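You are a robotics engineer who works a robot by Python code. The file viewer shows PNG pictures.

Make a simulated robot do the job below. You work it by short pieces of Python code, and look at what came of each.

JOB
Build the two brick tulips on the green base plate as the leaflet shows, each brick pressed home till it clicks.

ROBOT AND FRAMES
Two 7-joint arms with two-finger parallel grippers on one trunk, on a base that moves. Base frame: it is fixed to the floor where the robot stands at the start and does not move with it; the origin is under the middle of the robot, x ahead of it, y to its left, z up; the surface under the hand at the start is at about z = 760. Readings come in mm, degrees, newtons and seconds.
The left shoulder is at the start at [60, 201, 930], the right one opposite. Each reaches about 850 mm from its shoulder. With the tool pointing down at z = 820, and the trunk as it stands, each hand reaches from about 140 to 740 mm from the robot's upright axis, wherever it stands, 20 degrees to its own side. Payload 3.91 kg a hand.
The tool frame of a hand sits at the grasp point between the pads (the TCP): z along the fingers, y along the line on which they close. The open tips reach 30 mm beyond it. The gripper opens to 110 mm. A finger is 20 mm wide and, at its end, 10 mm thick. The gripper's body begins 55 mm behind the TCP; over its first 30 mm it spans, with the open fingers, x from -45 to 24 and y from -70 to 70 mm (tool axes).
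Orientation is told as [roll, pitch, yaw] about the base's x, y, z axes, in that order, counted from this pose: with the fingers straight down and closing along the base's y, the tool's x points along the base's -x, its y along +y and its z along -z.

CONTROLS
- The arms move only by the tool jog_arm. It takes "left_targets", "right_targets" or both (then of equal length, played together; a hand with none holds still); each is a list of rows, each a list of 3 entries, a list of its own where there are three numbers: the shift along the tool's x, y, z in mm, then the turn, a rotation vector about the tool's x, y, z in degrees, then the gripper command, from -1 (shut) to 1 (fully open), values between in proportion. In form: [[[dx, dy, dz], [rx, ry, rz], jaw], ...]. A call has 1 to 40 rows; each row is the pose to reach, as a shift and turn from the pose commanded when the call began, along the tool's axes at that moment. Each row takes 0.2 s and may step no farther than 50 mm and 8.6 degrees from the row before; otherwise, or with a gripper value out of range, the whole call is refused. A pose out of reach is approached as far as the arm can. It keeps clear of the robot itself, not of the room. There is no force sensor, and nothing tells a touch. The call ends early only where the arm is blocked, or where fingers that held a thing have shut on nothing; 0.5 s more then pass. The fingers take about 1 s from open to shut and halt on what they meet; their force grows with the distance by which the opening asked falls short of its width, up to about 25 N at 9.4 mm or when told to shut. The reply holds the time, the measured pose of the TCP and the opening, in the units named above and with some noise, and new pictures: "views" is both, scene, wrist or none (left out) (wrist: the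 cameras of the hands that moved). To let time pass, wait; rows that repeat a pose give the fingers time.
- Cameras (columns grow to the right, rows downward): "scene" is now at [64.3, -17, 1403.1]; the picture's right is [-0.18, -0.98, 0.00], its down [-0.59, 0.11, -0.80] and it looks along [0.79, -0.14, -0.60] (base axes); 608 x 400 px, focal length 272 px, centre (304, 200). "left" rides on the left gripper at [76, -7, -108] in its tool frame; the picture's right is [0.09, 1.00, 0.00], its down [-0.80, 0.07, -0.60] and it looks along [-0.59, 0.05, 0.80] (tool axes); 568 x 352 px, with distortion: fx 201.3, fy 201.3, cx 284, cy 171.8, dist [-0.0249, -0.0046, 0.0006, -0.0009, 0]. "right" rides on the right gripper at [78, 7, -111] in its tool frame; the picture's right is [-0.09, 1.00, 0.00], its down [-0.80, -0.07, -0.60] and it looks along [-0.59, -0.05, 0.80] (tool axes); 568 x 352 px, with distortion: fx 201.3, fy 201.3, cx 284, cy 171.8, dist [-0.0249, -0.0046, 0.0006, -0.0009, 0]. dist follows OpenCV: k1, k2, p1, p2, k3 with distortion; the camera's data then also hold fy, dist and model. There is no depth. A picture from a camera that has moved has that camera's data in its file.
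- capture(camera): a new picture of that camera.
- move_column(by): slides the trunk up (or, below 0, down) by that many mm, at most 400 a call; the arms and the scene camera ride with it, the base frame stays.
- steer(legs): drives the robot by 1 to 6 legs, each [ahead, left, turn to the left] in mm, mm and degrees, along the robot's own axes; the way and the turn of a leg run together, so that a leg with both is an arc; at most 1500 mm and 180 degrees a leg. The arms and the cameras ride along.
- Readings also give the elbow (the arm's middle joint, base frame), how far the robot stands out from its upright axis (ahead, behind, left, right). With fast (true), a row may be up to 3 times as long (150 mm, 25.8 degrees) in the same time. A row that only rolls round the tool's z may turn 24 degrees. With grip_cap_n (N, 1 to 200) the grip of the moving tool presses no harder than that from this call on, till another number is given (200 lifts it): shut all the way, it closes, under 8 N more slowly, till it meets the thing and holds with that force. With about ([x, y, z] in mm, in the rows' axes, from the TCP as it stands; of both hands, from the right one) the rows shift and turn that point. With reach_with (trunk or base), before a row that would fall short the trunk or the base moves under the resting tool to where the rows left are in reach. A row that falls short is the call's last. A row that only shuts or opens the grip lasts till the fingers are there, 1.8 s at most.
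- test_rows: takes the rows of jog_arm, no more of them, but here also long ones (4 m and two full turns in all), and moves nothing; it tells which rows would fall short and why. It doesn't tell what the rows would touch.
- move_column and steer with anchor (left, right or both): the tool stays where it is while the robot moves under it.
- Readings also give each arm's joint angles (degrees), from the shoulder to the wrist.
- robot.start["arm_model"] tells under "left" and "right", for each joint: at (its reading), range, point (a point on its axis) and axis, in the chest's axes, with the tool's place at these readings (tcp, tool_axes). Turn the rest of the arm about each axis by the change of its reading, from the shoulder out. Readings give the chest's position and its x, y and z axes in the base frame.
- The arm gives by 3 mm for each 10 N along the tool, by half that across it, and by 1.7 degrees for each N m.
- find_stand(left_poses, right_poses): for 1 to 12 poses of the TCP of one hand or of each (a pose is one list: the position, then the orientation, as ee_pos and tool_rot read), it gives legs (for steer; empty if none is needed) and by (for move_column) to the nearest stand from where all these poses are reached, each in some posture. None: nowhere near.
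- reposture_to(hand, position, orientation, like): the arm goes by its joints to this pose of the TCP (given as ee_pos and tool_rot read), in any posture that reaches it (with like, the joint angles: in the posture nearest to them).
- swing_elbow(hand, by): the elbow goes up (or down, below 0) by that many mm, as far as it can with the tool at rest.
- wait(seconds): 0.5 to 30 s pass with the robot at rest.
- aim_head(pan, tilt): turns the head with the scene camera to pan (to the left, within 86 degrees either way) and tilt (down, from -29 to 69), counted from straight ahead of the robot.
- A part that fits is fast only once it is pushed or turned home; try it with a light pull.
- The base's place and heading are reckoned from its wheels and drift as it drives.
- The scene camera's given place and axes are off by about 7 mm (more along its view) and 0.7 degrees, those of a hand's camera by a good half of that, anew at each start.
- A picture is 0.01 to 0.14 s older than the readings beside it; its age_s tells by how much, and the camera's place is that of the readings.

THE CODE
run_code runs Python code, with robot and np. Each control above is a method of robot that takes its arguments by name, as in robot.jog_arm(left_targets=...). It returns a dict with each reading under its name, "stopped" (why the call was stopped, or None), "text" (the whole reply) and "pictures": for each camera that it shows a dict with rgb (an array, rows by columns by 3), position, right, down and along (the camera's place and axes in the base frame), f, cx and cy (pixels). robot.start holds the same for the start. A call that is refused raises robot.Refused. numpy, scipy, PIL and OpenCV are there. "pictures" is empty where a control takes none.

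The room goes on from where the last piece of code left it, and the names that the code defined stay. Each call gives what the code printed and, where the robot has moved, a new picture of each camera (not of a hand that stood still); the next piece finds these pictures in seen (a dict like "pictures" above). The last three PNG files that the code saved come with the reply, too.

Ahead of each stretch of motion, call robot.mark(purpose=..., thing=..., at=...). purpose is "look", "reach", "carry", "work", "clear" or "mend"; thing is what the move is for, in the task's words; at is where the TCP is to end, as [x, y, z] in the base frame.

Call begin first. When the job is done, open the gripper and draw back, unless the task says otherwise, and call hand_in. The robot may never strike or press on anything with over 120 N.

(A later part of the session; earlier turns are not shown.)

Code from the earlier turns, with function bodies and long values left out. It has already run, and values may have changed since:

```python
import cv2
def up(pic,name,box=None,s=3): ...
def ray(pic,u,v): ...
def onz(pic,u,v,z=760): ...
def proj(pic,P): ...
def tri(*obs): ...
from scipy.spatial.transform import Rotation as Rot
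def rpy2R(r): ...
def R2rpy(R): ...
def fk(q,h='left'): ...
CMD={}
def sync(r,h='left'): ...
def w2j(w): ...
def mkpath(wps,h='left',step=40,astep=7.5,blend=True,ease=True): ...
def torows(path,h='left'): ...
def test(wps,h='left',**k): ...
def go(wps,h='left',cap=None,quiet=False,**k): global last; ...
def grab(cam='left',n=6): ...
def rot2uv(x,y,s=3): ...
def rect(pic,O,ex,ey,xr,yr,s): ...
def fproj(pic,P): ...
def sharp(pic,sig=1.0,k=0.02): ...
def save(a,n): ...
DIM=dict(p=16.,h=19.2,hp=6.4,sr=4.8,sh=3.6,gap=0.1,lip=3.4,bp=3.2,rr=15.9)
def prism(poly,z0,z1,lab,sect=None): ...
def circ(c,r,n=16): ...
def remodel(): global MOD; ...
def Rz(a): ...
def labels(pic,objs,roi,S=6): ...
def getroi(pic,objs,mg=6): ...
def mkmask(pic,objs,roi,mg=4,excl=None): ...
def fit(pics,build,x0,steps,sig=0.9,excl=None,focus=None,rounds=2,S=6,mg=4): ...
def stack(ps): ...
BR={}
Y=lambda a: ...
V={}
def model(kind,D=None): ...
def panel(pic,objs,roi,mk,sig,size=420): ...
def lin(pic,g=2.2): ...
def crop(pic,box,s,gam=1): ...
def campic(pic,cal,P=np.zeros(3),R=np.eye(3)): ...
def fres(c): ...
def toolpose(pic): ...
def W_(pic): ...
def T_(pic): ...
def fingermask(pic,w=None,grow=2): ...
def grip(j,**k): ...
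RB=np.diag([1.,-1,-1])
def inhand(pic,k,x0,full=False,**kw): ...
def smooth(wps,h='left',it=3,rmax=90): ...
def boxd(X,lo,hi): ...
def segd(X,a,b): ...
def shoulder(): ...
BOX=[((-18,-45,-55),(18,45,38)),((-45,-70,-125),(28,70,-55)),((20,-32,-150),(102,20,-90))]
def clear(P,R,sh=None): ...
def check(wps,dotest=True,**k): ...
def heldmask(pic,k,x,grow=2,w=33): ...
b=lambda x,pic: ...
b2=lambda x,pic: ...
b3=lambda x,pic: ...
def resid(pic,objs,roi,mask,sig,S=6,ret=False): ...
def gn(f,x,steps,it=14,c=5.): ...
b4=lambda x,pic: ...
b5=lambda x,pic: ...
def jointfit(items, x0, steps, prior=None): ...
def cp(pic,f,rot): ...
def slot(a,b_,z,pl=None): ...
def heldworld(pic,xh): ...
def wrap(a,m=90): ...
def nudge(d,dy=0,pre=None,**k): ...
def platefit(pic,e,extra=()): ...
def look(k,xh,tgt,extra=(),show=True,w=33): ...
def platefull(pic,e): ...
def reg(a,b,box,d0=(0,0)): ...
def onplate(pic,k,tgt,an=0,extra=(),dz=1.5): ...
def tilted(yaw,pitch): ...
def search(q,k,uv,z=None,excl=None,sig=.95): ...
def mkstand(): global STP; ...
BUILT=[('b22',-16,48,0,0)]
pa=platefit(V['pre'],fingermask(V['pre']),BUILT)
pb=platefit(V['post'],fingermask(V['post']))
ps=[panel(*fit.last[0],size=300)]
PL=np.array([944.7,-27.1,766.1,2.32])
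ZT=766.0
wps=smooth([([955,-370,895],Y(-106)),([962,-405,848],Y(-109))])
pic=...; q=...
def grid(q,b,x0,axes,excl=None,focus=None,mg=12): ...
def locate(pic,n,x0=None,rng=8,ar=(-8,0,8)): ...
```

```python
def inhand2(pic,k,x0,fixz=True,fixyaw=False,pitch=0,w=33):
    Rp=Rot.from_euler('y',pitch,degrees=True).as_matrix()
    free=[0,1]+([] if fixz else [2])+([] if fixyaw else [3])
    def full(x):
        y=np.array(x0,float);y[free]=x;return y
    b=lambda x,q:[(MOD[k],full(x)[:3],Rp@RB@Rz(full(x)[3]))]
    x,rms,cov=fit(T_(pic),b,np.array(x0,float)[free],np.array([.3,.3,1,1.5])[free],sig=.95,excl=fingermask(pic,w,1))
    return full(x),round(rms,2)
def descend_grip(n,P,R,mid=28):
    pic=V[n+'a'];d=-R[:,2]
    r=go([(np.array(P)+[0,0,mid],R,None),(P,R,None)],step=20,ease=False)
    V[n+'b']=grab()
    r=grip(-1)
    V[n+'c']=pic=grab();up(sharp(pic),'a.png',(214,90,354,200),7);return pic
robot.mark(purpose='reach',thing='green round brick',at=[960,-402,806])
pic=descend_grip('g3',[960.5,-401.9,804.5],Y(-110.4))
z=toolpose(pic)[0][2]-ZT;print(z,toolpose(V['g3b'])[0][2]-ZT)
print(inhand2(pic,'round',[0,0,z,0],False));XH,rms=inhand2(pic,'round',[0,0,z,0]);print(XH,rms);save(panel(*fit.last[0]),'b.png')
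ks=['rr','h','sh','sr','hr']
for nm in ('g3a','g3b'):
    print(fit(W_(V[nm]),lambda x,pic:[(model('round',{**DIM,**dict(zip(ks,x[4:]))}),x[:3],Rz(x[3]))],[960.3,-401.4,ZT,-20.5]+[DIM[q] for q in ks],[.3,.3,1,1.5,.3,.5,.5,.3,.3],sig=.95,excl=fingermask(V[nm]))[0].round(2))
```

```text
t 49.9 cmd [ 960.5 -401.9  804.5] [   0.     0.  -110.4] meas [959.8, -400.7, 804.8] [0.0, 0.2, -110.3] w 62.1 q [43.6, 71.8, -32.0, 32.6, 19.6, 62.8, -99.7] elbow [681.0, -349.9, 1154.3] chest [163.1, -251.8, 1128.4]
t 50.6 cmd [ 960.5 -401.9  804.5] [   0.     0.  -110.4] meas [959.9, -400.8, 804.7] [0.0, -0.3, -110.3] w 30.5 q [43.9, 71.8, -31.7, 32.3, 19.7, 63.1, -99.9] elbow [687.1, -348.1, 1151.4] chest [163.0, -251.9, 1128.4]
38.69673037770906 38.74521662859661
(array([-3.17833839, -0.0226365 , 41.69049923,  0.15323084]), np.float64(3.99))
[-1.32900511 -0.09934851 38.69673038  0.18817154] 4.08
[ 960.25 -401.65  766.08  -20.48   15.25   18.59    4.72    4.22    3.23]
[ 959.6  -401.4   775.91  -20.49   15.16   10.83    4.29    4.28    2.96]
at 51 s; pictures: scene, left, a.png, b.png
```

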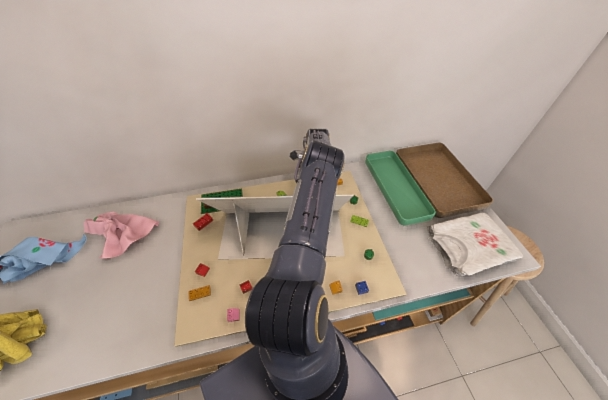

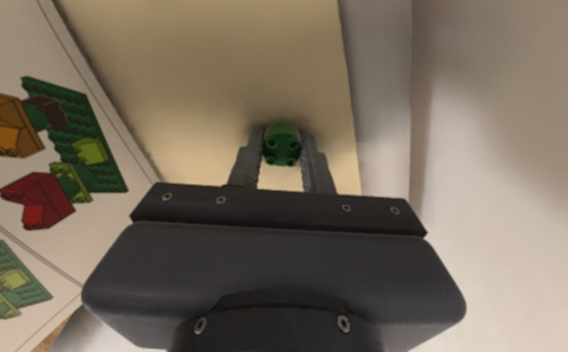

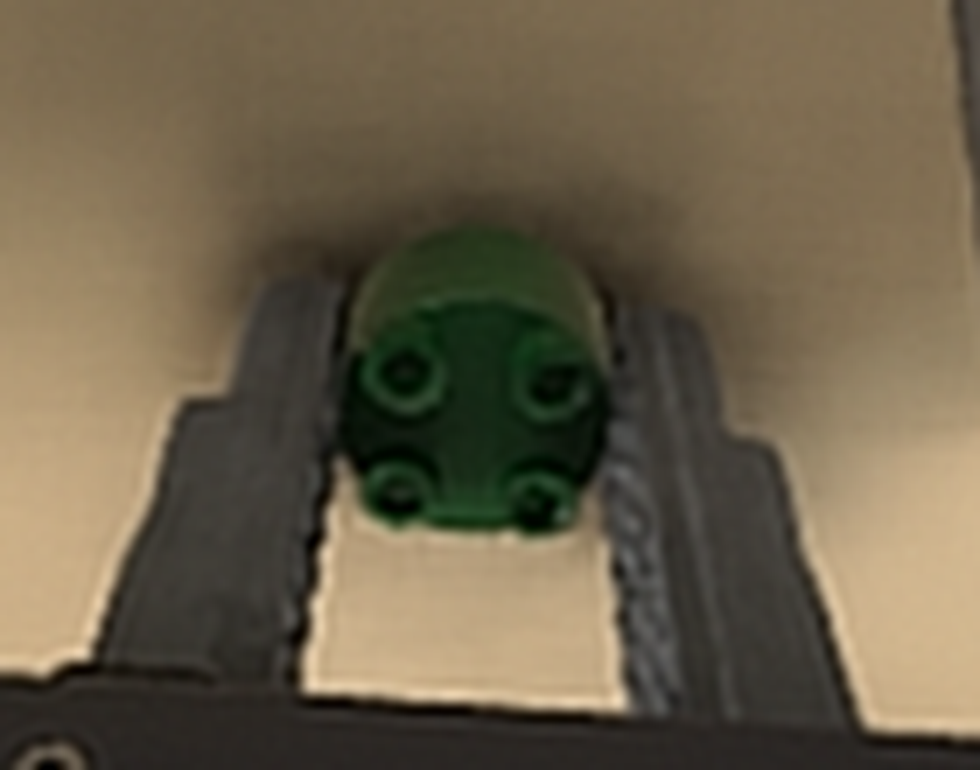

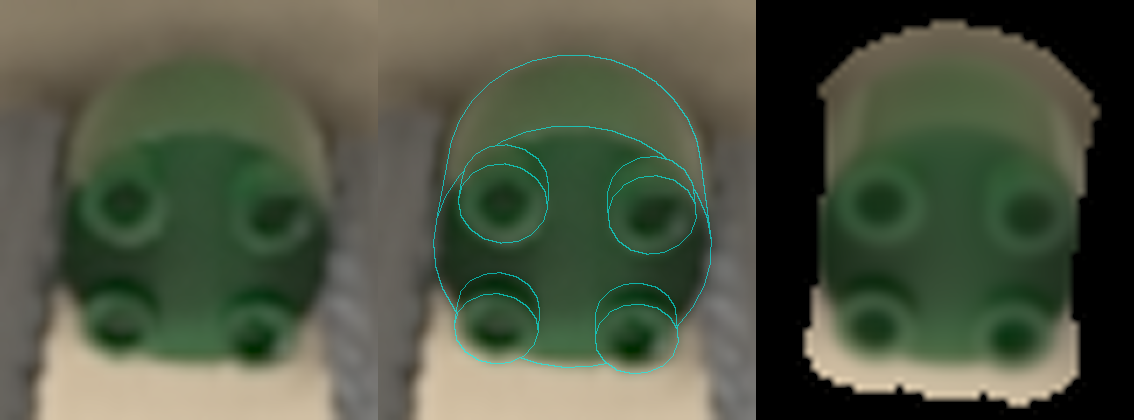

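```python
DIM['rr']=15.25
def remodel():
    global MOD
    MOD={k:model(k) for k in ('b22','b24','p24','slope','base')};MOD['round']=model('round',{**DIM,'sr':4.35,'hr':2.95})
remodel()
XH,rms=inhand2(pic,'round',[0,0,38.8,0]);print(XH,rms,inhand2(pic,'round',XH,False))
def toolfor(tgt,xh,yaw,pitch=0,dz=0,pl=None):
    R=tilted(yaw,pitch);return slot(*tgt,pl)+[0,0,dz]-R@xh[:3],R
TG=(-16,-48,0)
P,R=toolfor(TG,XH,PL[3]-90-XH[3],dz=9)
P0=CMD['left'][0]
wps=smooth([(P0+[0,0,70],None),(P+[0,0,55],R),(P,R)],rmax=45)
print(P)
robot.mark(purpose='carry',thing='green round brick',at=(P-[0,0,9]).round().tolist())
def look2(k,xh,tgt,pitch=0,fixyaw=False,per=90,w=33,an=0):
    global PL
    pic=grab();Rp=Rot.from_euler('y',pitch,degrees=True).as_matrix()
    x,rms=inhand2(pic,k,xh,True,fixyaw,pitch,w);print('inhand now',x.round(2),rms);ps=[panel(*fit.last[0])]
    m=(labels(T_(pic),[(MOD[k],np.array(xh[:3]),Rp@RB@Rz(xh[3]))],(0,0,568,352),1)>0).astype(np.uint8)
    e=(cv2.dilate(m,np.ones((5,5),np.uint8))>0)|fingermask(pic,w-2,2);pic['excl']=e
    pl,rms,cov=platefit(pic,e,order(BUILT,W_(pic)));print('plate',pl.round(2),round(rms,2),cov.round(2));ps.append(panel(*fit.last[0],size=600))
    P,R=toolpose(pic);Rb=R@Rp@RB@Rz(xh[3]);hb=P+R@xh[:3];hy=np.degrees(np.arctan2(Rb[1,0],Rb[0,0]))
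    pic['need']=np.r_[slot(*tgt,pl)-hb,wrap(pl[3]+an-hy,per)];pic['pl']=pl;pic['rel']=R.T@(slot(*tgt,pl)-P)
    print('need',pic['need'].round(2),'tool-cmd',(P-pic['cmd'][0]).round(2),'brick up',np.degrees(Rb[:2,2]).round(2))
    save(stack(ps),'b.png');up(sharp(pic),'a.png',(194,60,394,210),7)
    PL=np.array([pl[0],pl[1],ZT,pl[3]])
    return pic
def order(bl,q):
    cam=q['position'];cols={}
    key=lambda o:(-round(np.linalg.norm((slot(o[1],np.sign(o[2])*48 if o[1]<0 else 0,0)-cam)[:2])),o[3],-np.linalg.norm((slot(o[1],o[2],0)-cam)[:2]))
    return sorted(bl,key=key)
if check(wps):
    r=go(wps)
    V['g3h']=look2('round',XH,TG)
```

```text
[-1.5394647  -0.14721323 38.8         0.03030486] 3.82 (array([-1.5394647 , -0.14721323, 38.8       ,  0.03030486]), np.float64(3.82))
[930.74177325 -74.16422777 819.9       ]
rows 12 min clearance hand/arm/wall [17. 63. 35.] at [11 11  0] reach 573.0 622.0
every row is in reach
t 53.5 cmd [930.7 -74.2 819.9] [  0.    0.  -87.7] meas [931.7, -73.9, 819.5] [0.2, -0.1, -87.6] w 30.4 q [71.0, 59.3, -30.5, 50.1, 29.0, 55.9, -115.7] elbow [699.6, -195.0, 1199.6] chest [163.6, -250.8, 1130.2]
inhand now [-1.54 -0.15 38.8   0.03] 4.37
plate [945.74 -28.13 766.86   2.31] 2.36 [0.02 0.01 0.05 0.02]
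need [-0.37 -1.37 -7.36 -0.09] tool-cmd [ 1.27  0.38 -0.88] brick up [-0.19  0.06]
at 53 s; pictures: scene, left, b.png, a.png
```

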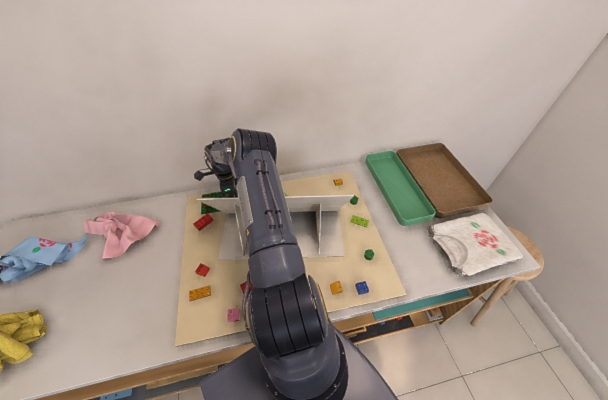

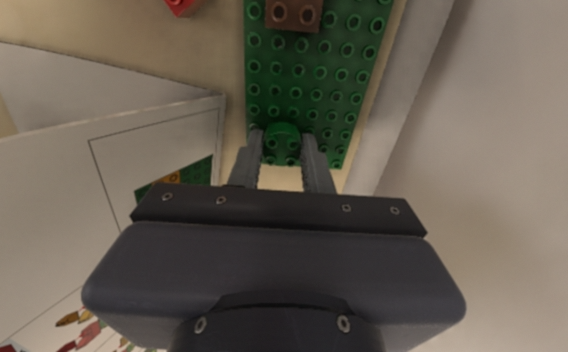

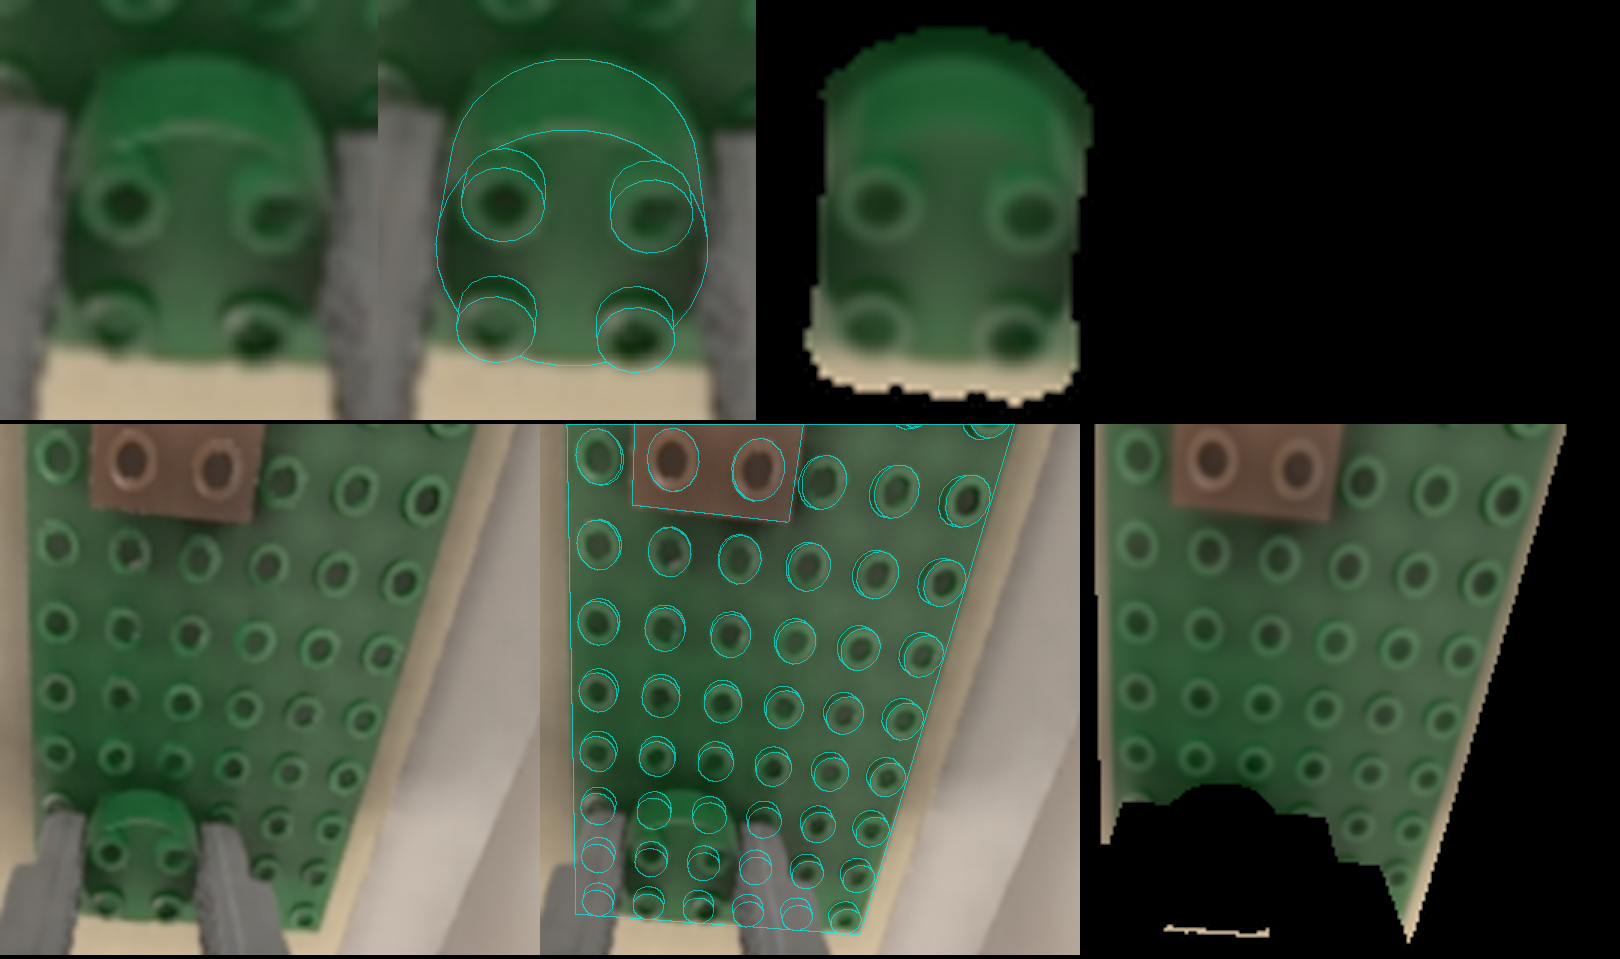

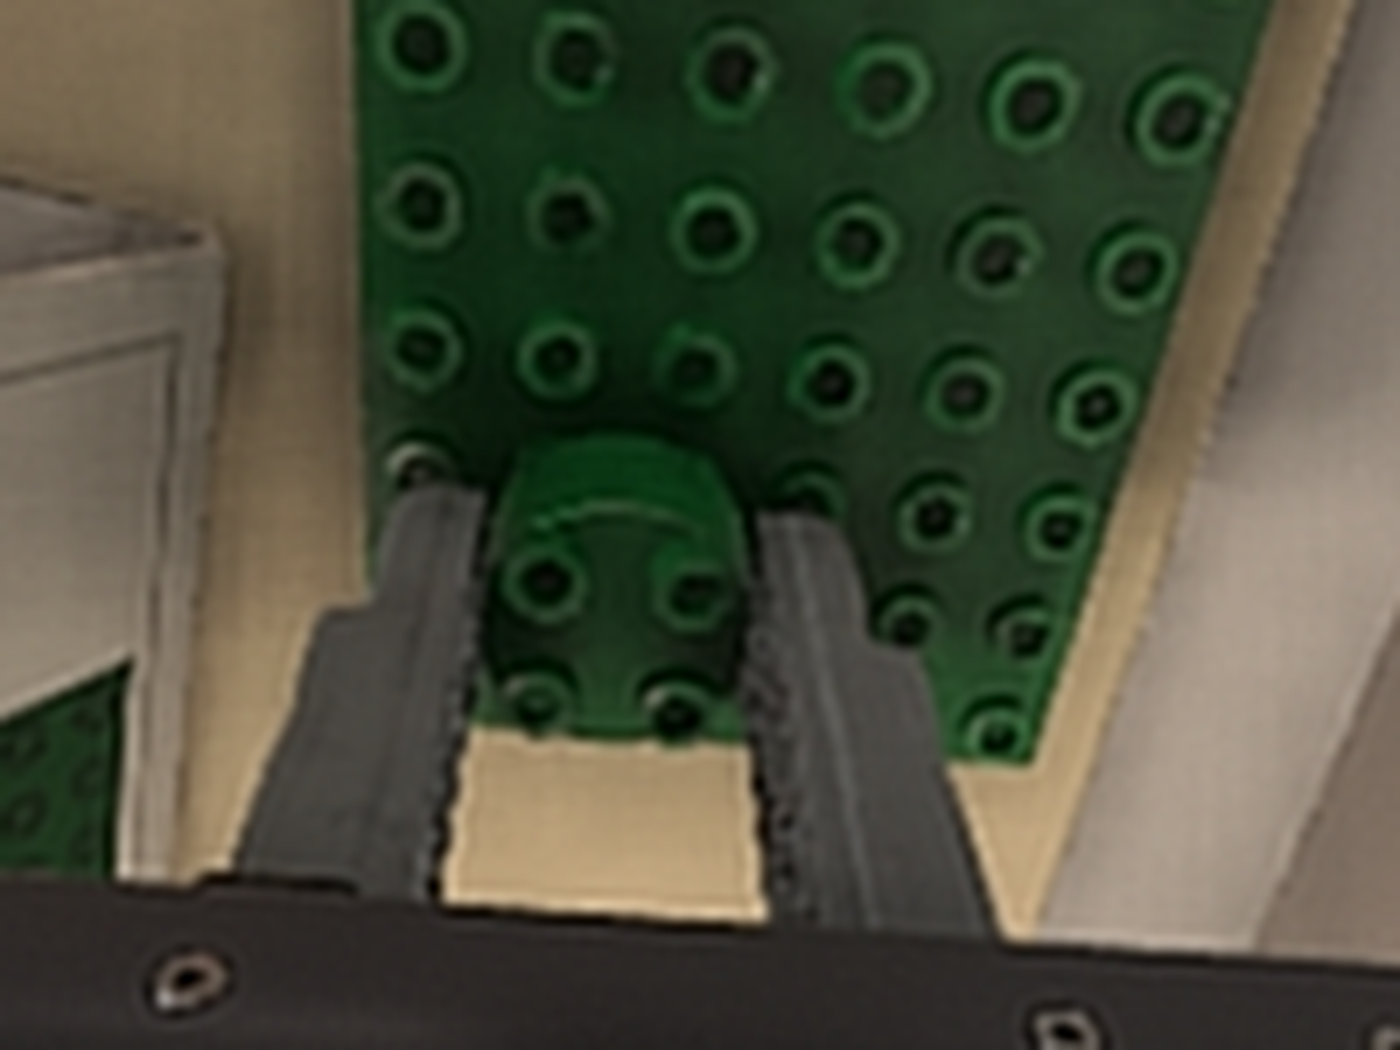

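```python
def setdown(pic,left=2.0):
    n=pic['need'];P,R=CMD['left'];b=P+R@XH[:3];R2=Rz(n[3])@R;P2=b-R2@XH[:3]+[n[0],n[1],0]
    return go([(P2+[0,0,min(-.5,(n[2]+5.5))],R2),(P2+[0,0,n[2]+left],None)],step=3,ease=False)
def press(pic,over=9.):
    n=pic['need'];P,R=CMD['left'];z=toolpose(pic)[0][2]+n[2]-over
    return go([([P[0]+.2,P[1],z],None)],step=3,ease=False)
robot.mark(purpose='work',thing='green round brick',at=[931,-75,811])
r=setdown(V['g3h']);V['g3i']=pic=look2('round',XH,TG)
if np.hypot(*pic['need'][:2])<0.8:
    r=press(pic);V['g3j']=pic=look2('round',XH,TG)
```

```text
t 54.1 cmd [930.4 -75.5 814.5] [  0.    0.  -87.8] meas [931.9, -76.4, 813.5] [0.1, -0.1, -87.6] w 30.4 q [70.9, 59.8, -30.5, 49.9, 29.0, 55.6, -115.5] elbow [701.6, -196.1, 1195.6] chest [163.6, -250.8, 1130.2]
inhand now [-1.61 -0.12 38.8  -0.05] 4.35
plate [945.69 -28.62 765.57   2.42] 2.47 [0.01 0.01 0.05 0.02]
need [ 0.04  0.21 -3.37 -0.02] tool-cmd [ 1.32 -0.35 -0.81] brick up [-0.12  0.04]
t 55.3 cmd [930.6 -75.5 801.4] [  0.    0.  -87.8] meas [931.9, -75.1, 811.4] [0.1, -0.1, -87.6] w 30.4 q [71.3, 60.8, -30.2, 48.6, 28.9, 55.9, -115.2] elbow [701.2, -194.2, 1190.6] chest [161.1, -250.6, 1131.2]
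inhand now [-1.42 -0.04 38.8   0.07] 4.53
plate [945.98 -27.78 766.41   2.38] 2.53 [0.01 0.01 0.05 0.02]
need [0.04 0.18 0.26 0.01] tool-cmd [1.37 0.54 9.58] brick up [-0.12  0.07]
at 55 s; pictures: scene, left, b.png, a.png
```

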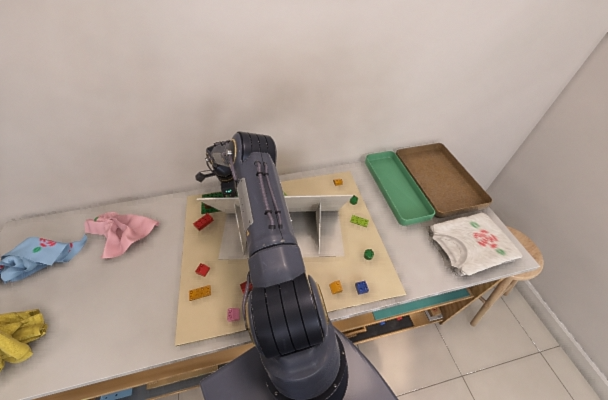

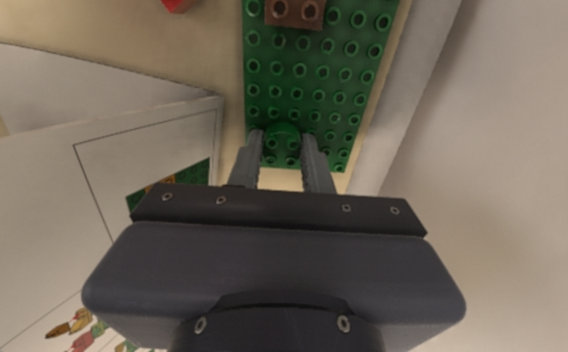

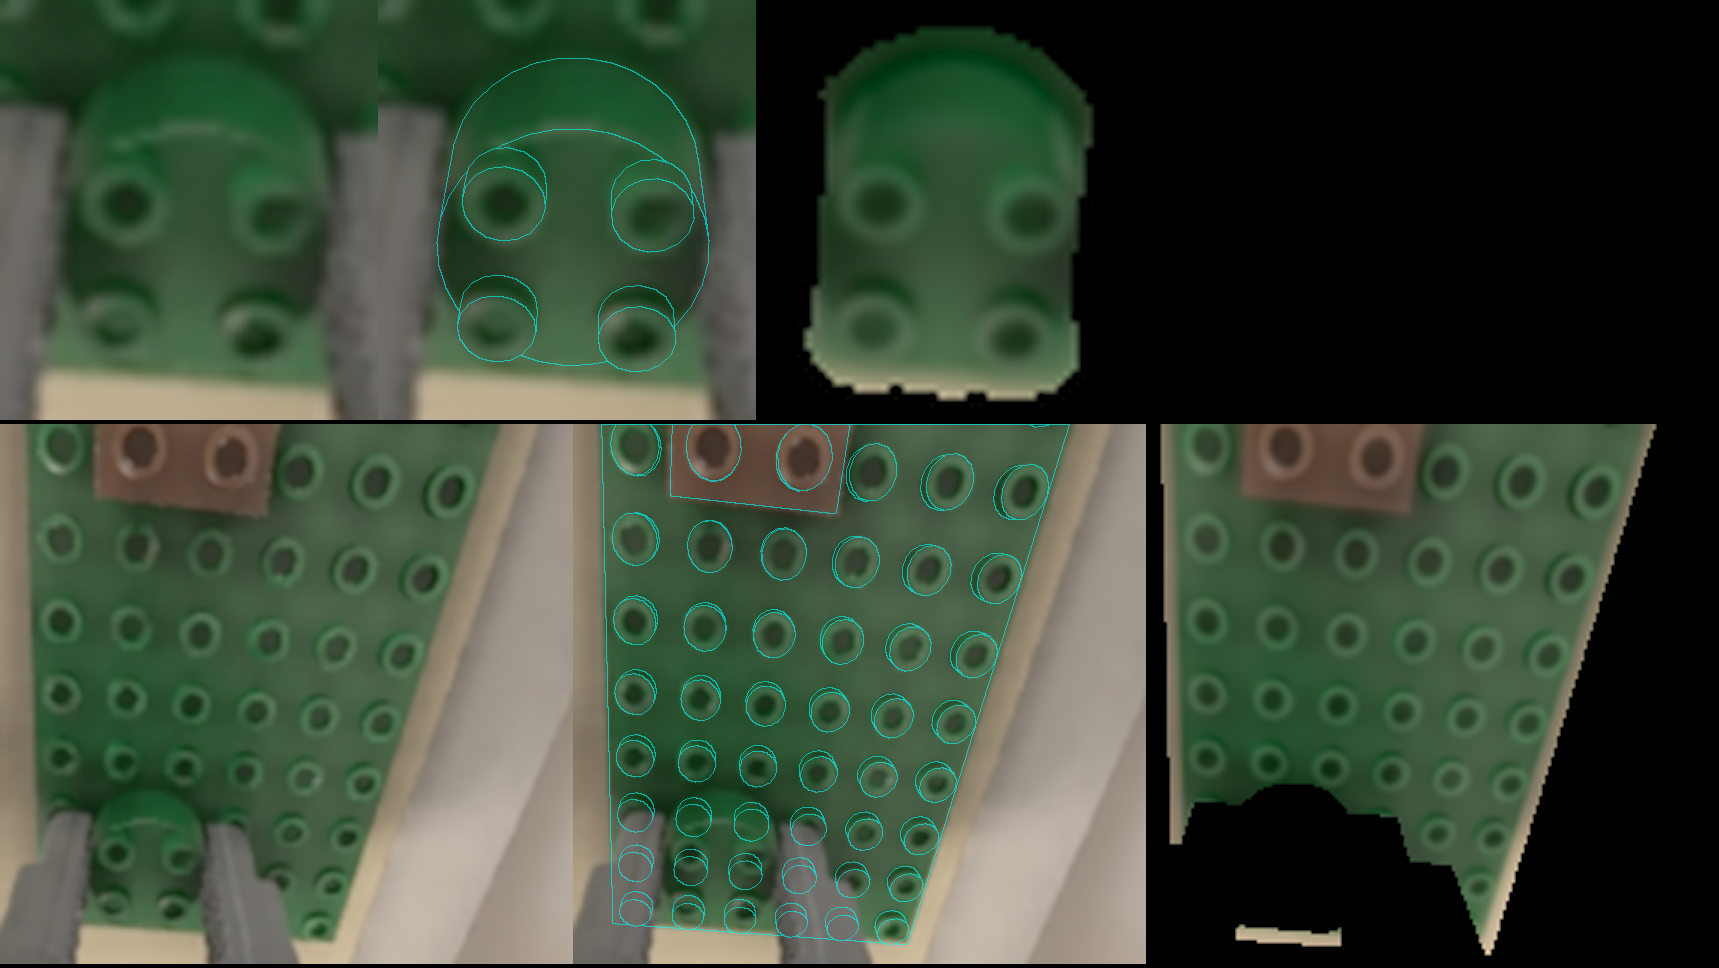

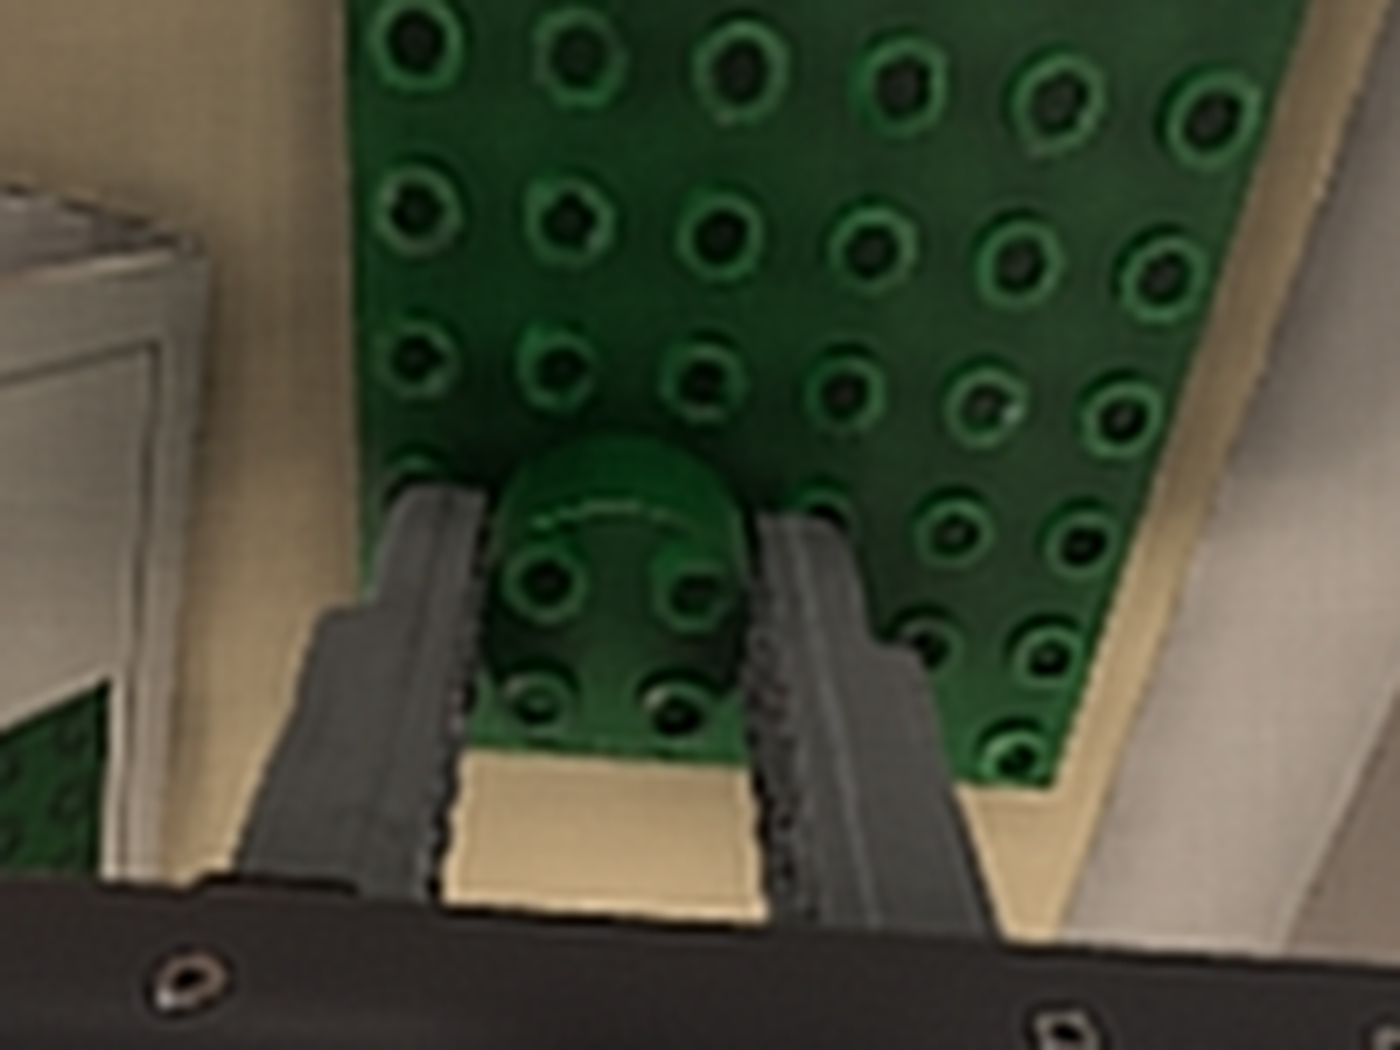

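```python
def pullcheck(n,k,thing,up_=3.5,openw=56,**kw):
    pic=V[n+'j'];P,R=CMD['left'];zs=toolpose(pic)[0][2]-(pic['pl'][2]-ZT)
    go([([P[0]-.2,P[1],zs-1],None,None,9),([P[0]-.2,P[1],zs+up_],None,None,3)],ease=False)
    V[n+'k']=p2=look2(k,XH,TG,**kw)
    d=p2['need']-pic['need'];lift=p2['pl'][2]-ZT;print('change on pull',d.round(2),'plate lifted',round(lift,2))
    if abs(d[2])<0.7 and lift>1.5:
        P,R=CMD['left'];go([(P-[0,0,lift+1.2],None)],step=3,ease=False)
        robot.mark(purpose='clear',thing=thing,at=(P+[0,0,50]).round().tolist())
        grip(w2j(openw));BUILT.append((k,*TG,kw.get('an',0)));V[n+'l']=p3=grab()
        pl=platefit(p3,fingermask(p3),order(BUILT,W_(p3)));print('released; plate',pl[0].round(2),round(pl[1],2));PL[[0,1,3]]=pl[0][[0,1,3]]
        save(panel(*fit.last[0],size=700),'b.png');up(sharp(p3),'a.png',(194,60,394,210),7)
        return True
    print('NOT CONFIRMED');return False
ok=pullcheck('g3','round','green round brick')
```

```text
t 56.2 cmd [930.4 -75.5 814. ] [  0.    0.  -87.8] meas [930.1, -75.6, 813.2] [0.1, -0.2, -87.6] w 30.4 q [71.0, 59.6, -30.1, 50.3, 28.8, 55.2, -115.6] elbow [700.5, -196.2, 1195.7] chest [164.0, -251.5, 1129.9]
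inhand now [-1.45 -0.05 38.8  -0.01] 4.57
plate [944.12 -28.05 768.95   2.46] 2.51 [0.01 0.01 0.05 0.02]
need [0.05 0.19 0.33 0.03] tool-cmd [-0.27  0.29 -0.62] brick up [-0.18  0.13]
change on pull [0.01 0.01 0.07 0.03] plate lifted 2.95
t 57.0 cmd [930.4 -75.5 809.9] [  0.    0.  -87.8] meas [931.0, -74.5, 811.7] [0.1, -0.1, -87.6] w 30.4 q [71.2, 60.1, -30.0, 49.8, 28.7, 55.3, -115.5] elbow [701.5, -195.2, 1191.3] chest [164.0, -251.5, 1130.0]
t 57.7 cmd [930.4 -75.5 809.9] [  0.    0.  -87.8] meas [931.8, -75.1, 809.7] [0.1, -0.1, -87.6] w 56.3 q [71.2, 60.3, -30.0, 49.5, 28.7, 55.4, -115.4] elbow [700.5, -193.3, 1192.3] chest [164.0, -251.6, 1130.0]
released; plate [943.58 -28.73 765.9    1.41] 2.64
at 58 s; pictures: scene, left, b.png, a.png
```

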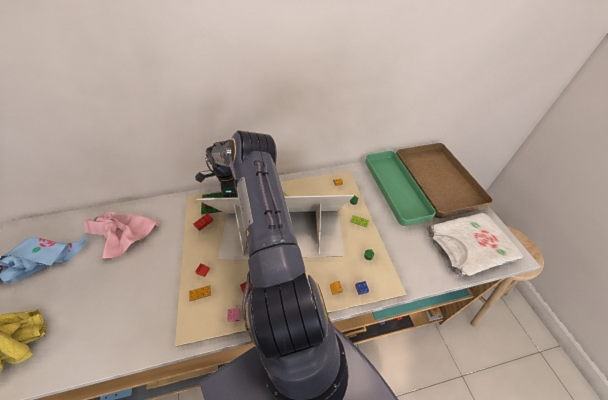

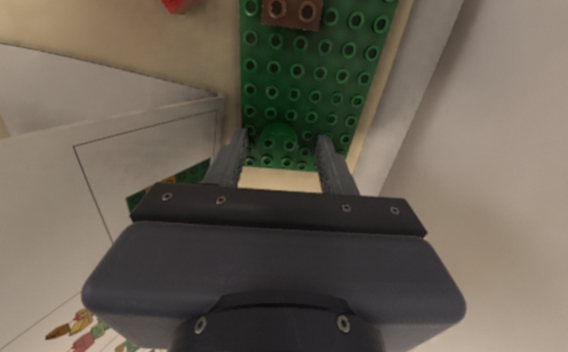

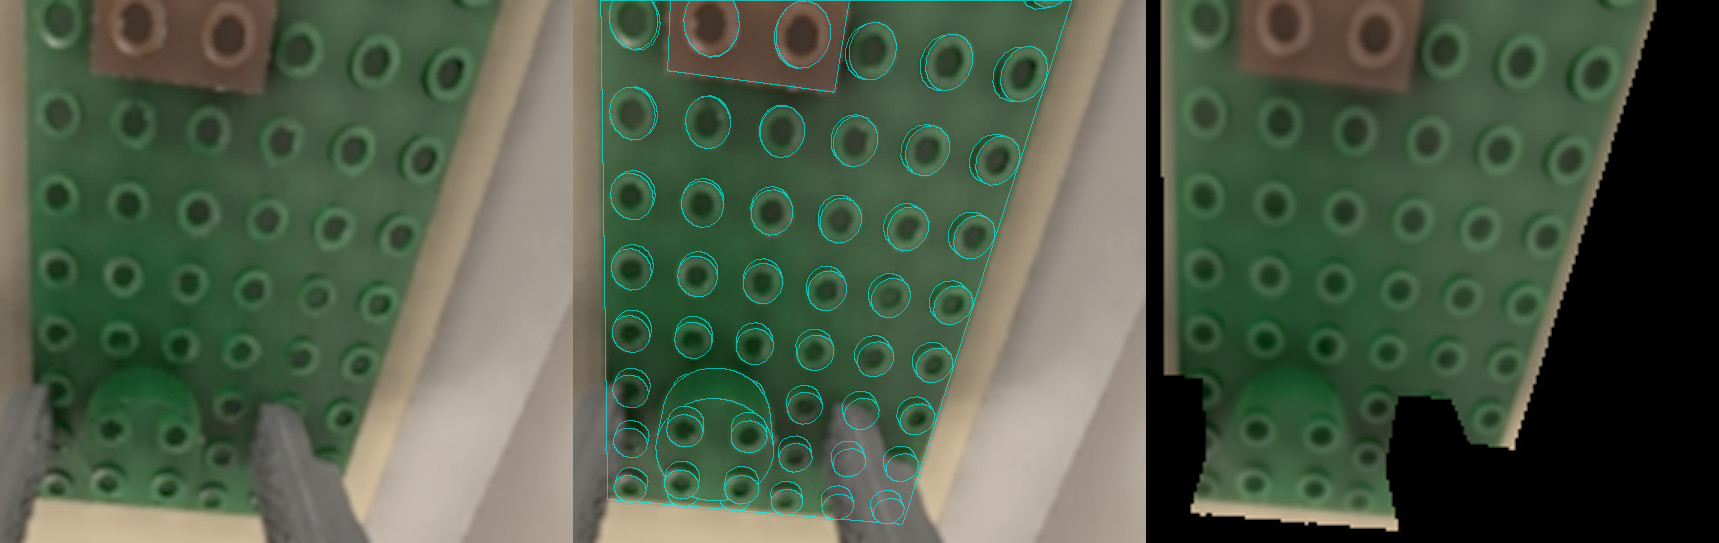

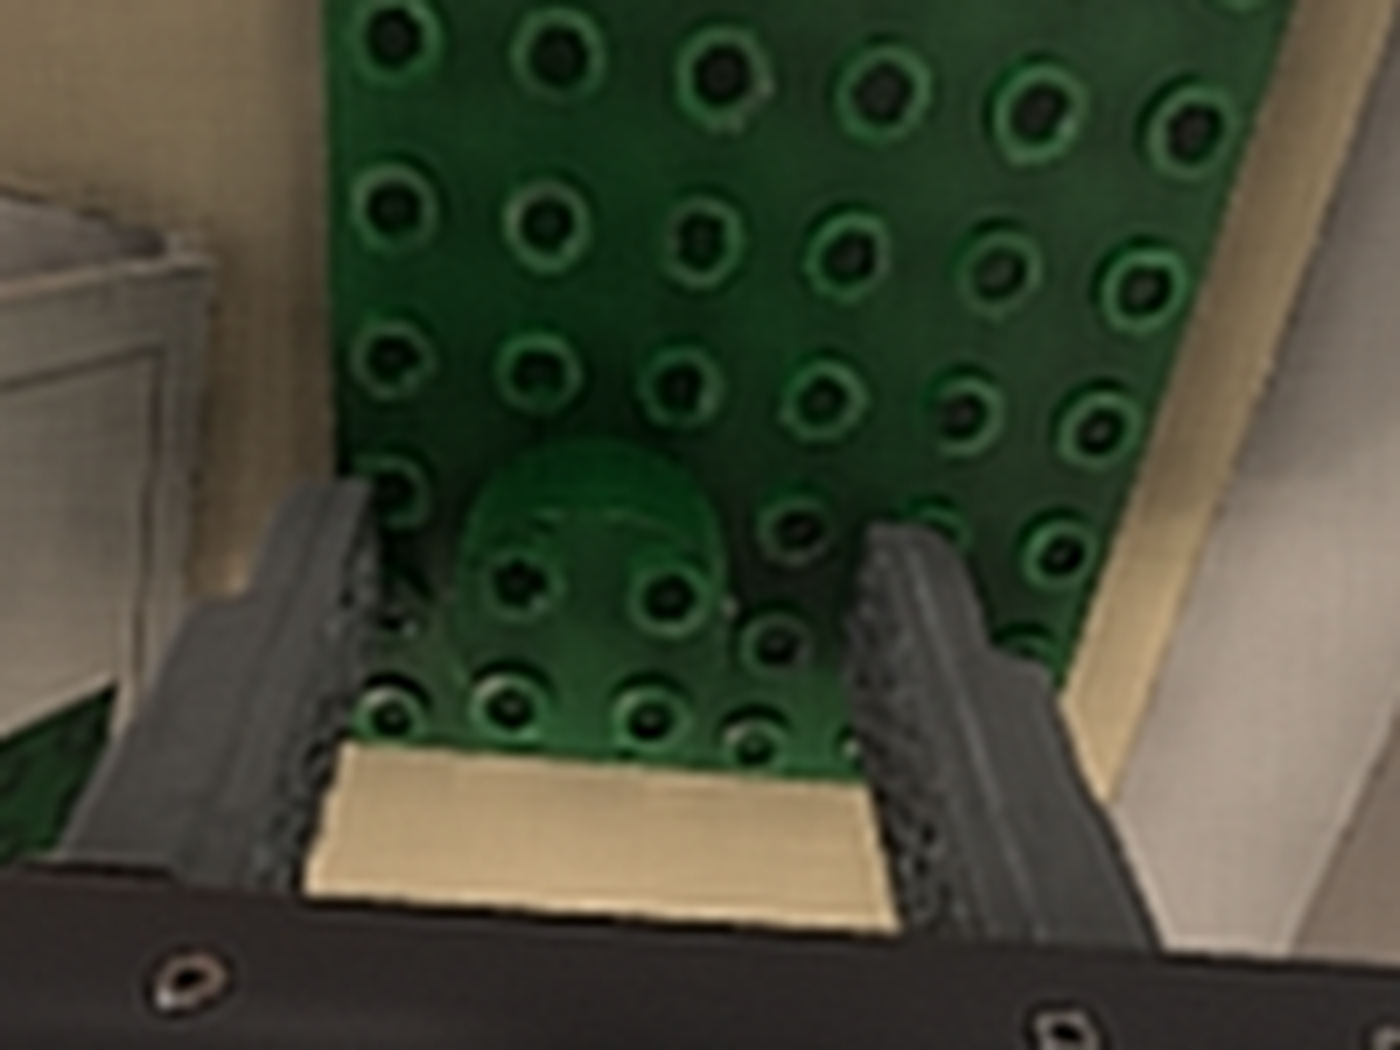

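```python
import inspect
def pullcheck(n,k,thing,up_=3.5,openw=56,**kw):
    pic=V[n+'j'];P,R=CMD['left'];zs=toolpose(pic)[0][2]-(pic['pl'][2]-ZT)
    go([([P[0]-.2,P[1],zs-1],None,None,9),([P[0]-.2,P[1],zs+up_],None,None,3)],ease=False)
    V[n+'k']=p2=look2(k,XH,TG,**kw)
    d=p2['need']-pic['need'];lift=p2['pl'][2]-ZT;print('change on pull',d.round(2),'plate lifted',round(lift,2))
    if abs(d[2])<0.7 and lift>1.5:
        letgo(n,k,thing,lift,openw,kw.get('an',0));return True
    print('NOT CONFIRMED');return False
def letgo(n,k,thing,lift,openw=56,an=0):
    P,R=CMD['left'];go([(P-[0,0,lift+.5],None)],step=3,ease=False)
    robot.mark(purpose='clear',thing=thing,at=(P+[0,0,50]).round().tolist())
    grip(w2j(openw));BUILT.append((k,*TG,an));V[n+'l']=p3=grab()
    pl=platefit(p3,fingermask(p3),order(BUILT,W_(p3)));print('released; plate',pl[0].round(2),round(pl[1],2));PL[[0,1,3]]=pl[0][[0,1,3]]
    save(panel(*fit.last[0],size=700),'b.png');up(sharp(p3),'a.png',(194,60,394,210),7)
def grasppose(n,yawrel,tiph,off=(0,0),pitch=0):
    """tool yaw = brick yaw + yawrel; tips' centre at brick-frame offset and height"""
    x=BR[n][1];R=tilted(x[2]+yawrel,pitch)
    return np.array([x[0],x[1],ZT+tiph])+Rz(x[2])@[off[0],off[1],0]-33.0*R[:,2],R
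P,R=grasppose('lime',-90,8,(0,3),10);print(P)
P0=CMD['left'][0]
wps=smooth([(P0+[0,0,65],None),(P+[0,30,62],tilted(-68,8)),(P+[0,0,36],R)],rmax=40)
BOX[0]=((-12,-40,-55),(12,40,38))
robot.mark(purpose='reach',thing='lime slope brick',at=P.round().tolist())
if check(wps):
    r=go(wps)
    V['limea']=pic=grab();locate(pic,'lime',rng=4,ar=(0,));up(sharp(pic),'a.png',(0,0,568,220),3)
```

```text
[ 929.10223781 -253.30400368  806.49865585]
rows 8 min clearance hand/arm/wall [25. 69. 46.] at [0 0 0] reach 548.0 587.0
every row is in reach
t 59.9 cmd [ 929.1 -253.3  842.5] [ -0.  -10.  -63.9] meas [931.0, -251.4, 841.2] [0.0, -10.2, -63.9] w 56.4 q [53.0, 52.6, -30.8, 64.8, 36.1, 47.6, -86.4] elbow [680.7, -273.1, 1249.2] chest [163.9, -252.0, 1129.6]
lime [ 934.73 -260.35   26.48] rms 2.71 free z [ 934.94 -260.7   765.32   26.35] tool-cmd [ 1.52  1.49 -0.73]
at 60 s; pictures: scene, left, b.png, a.png
```

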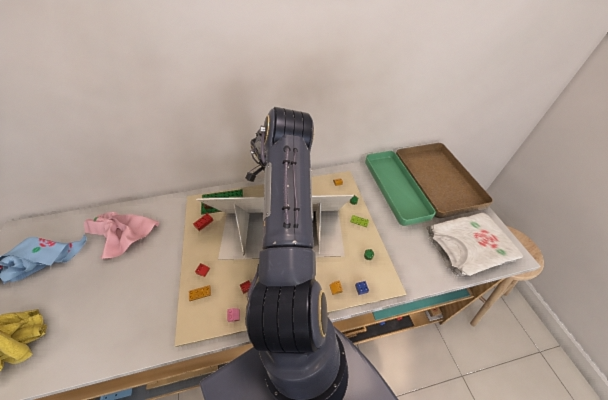

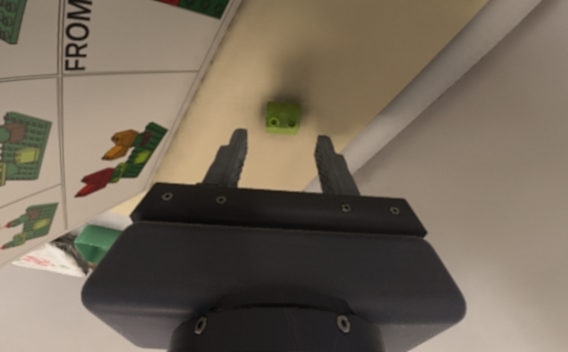

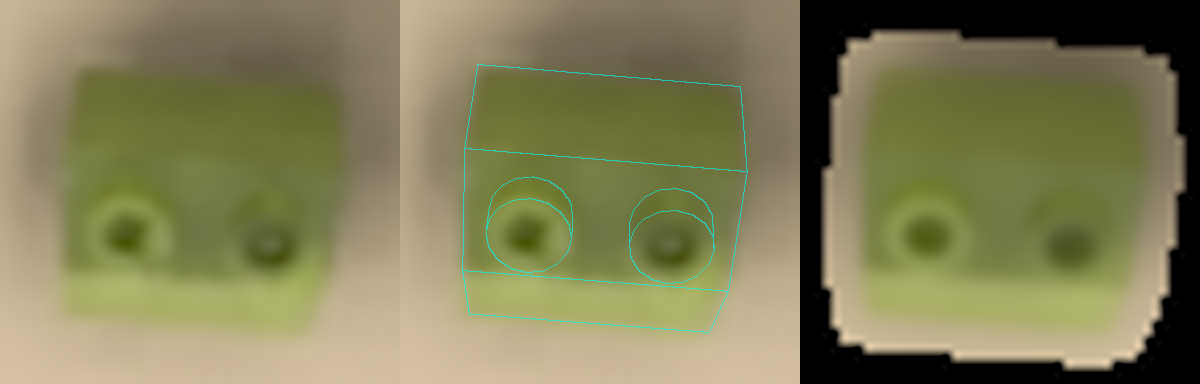

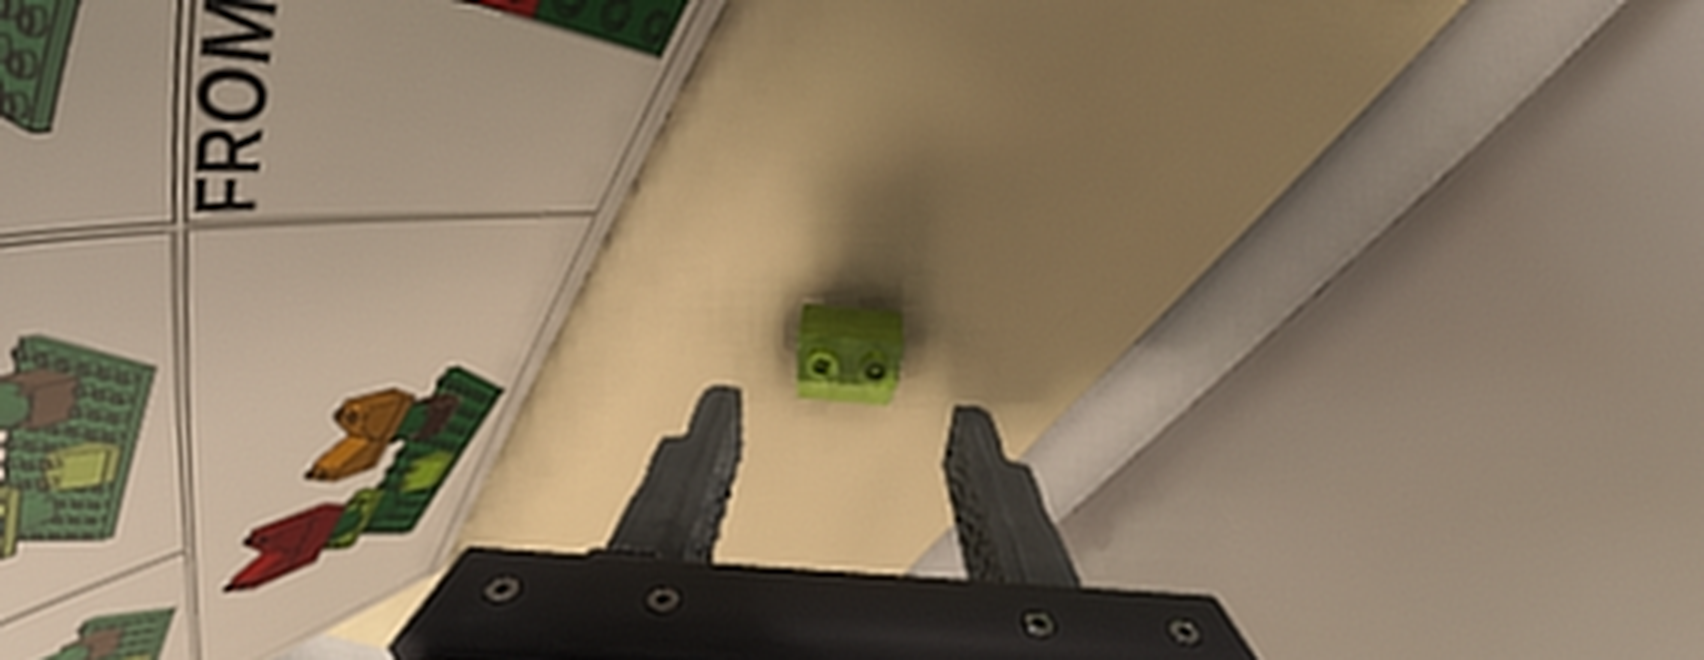

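```python
def pick(n,yawrel,tiph,off=(0,0),pitch=0,mid=22,close=True):
    global XH
    pic=V[n+'a'];e=toolpose(pic)[0]-pic['cmd'][0]
    P,R=grasppose(n,yawrel,tiph,off,pitch);P=P-[e[0],e[1],0.3]
    if not check([(P,R)],dotest=False): print('tight');
    pic=descend_grip(n,P,R,mid);k=BR[n][0]
    zt=0.5*P[2]+0.25*(toolpose(pic)[0][2]+toolpose(V[n+'b'])[0][2])
    x=BR[n][1];x0=np.r_[R.T@(np.array([x[0]-e[0],x[1]-e[1],ZT])-[P[0],P[1],zt]),wrap(-180-yawrel,360)]
    print('expected',x0.round(2))
    fy=k!='round'
    print('free z',inhand2(pic,k,x0,False,fy,pitch),'before closing',inhand2(V[n+'b'],k,x0,False,False,pitch,w=V[n+'b']['last']['left_gripper_width']))
    XH,rms=inhand2(pic,k,x0,True,fy,pitch);print('XH',XH.round(2),rms);save(panel(*fit.last[0]),'b.png')
pick('lime',-90,8,(0,3),10)
```

```text
rows 1 min clearance hand/arm/wall [40. 74. 53.] at [0 0 0] reach 555.0 555.0
t 60.8 cmd [ 929.3 -254.   806.2] [  0.  -10.  -63.5] meas [929.2, -254.9, 806.5] [0.0, -10.3, -63.3] w 56.4 q [53.6, 57.2, -30.9, 63.0, 39.3, 45.4, -87.6] elbow [689.3, -280.0, 1225.6] chest [164.1, -251.7, 1129.2]
t 61.7 cmd [ 929.3 -254.   806.2] [  0.  -10.  -63.5] meas [930.3, -254.3, 806.6] [-0.2, -10.2, -63.2] w 30.5 q [53.7, 57.3, -31.0, 62.5, 39.1, 45.8, -87.3] elbow [690.2, -278.7, 1223.2] chest [164.2, -251.7, 1129.2]
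expected [ -1.58  -0.    41.32 -90.  ]
free z (array([ -1.98666887,   0.04727021,  40.95033578, -90.        ]), np.float64(2.75)) before closing (array([ -0.21861708,   1.94779329,  39.59897683, -89.51825173]), np.float64(2.89))
XH [ -2.16   0.05  41.32 -90.  ] 2.72
at 62 s; pictures: scene, left, a.png, b.png
```

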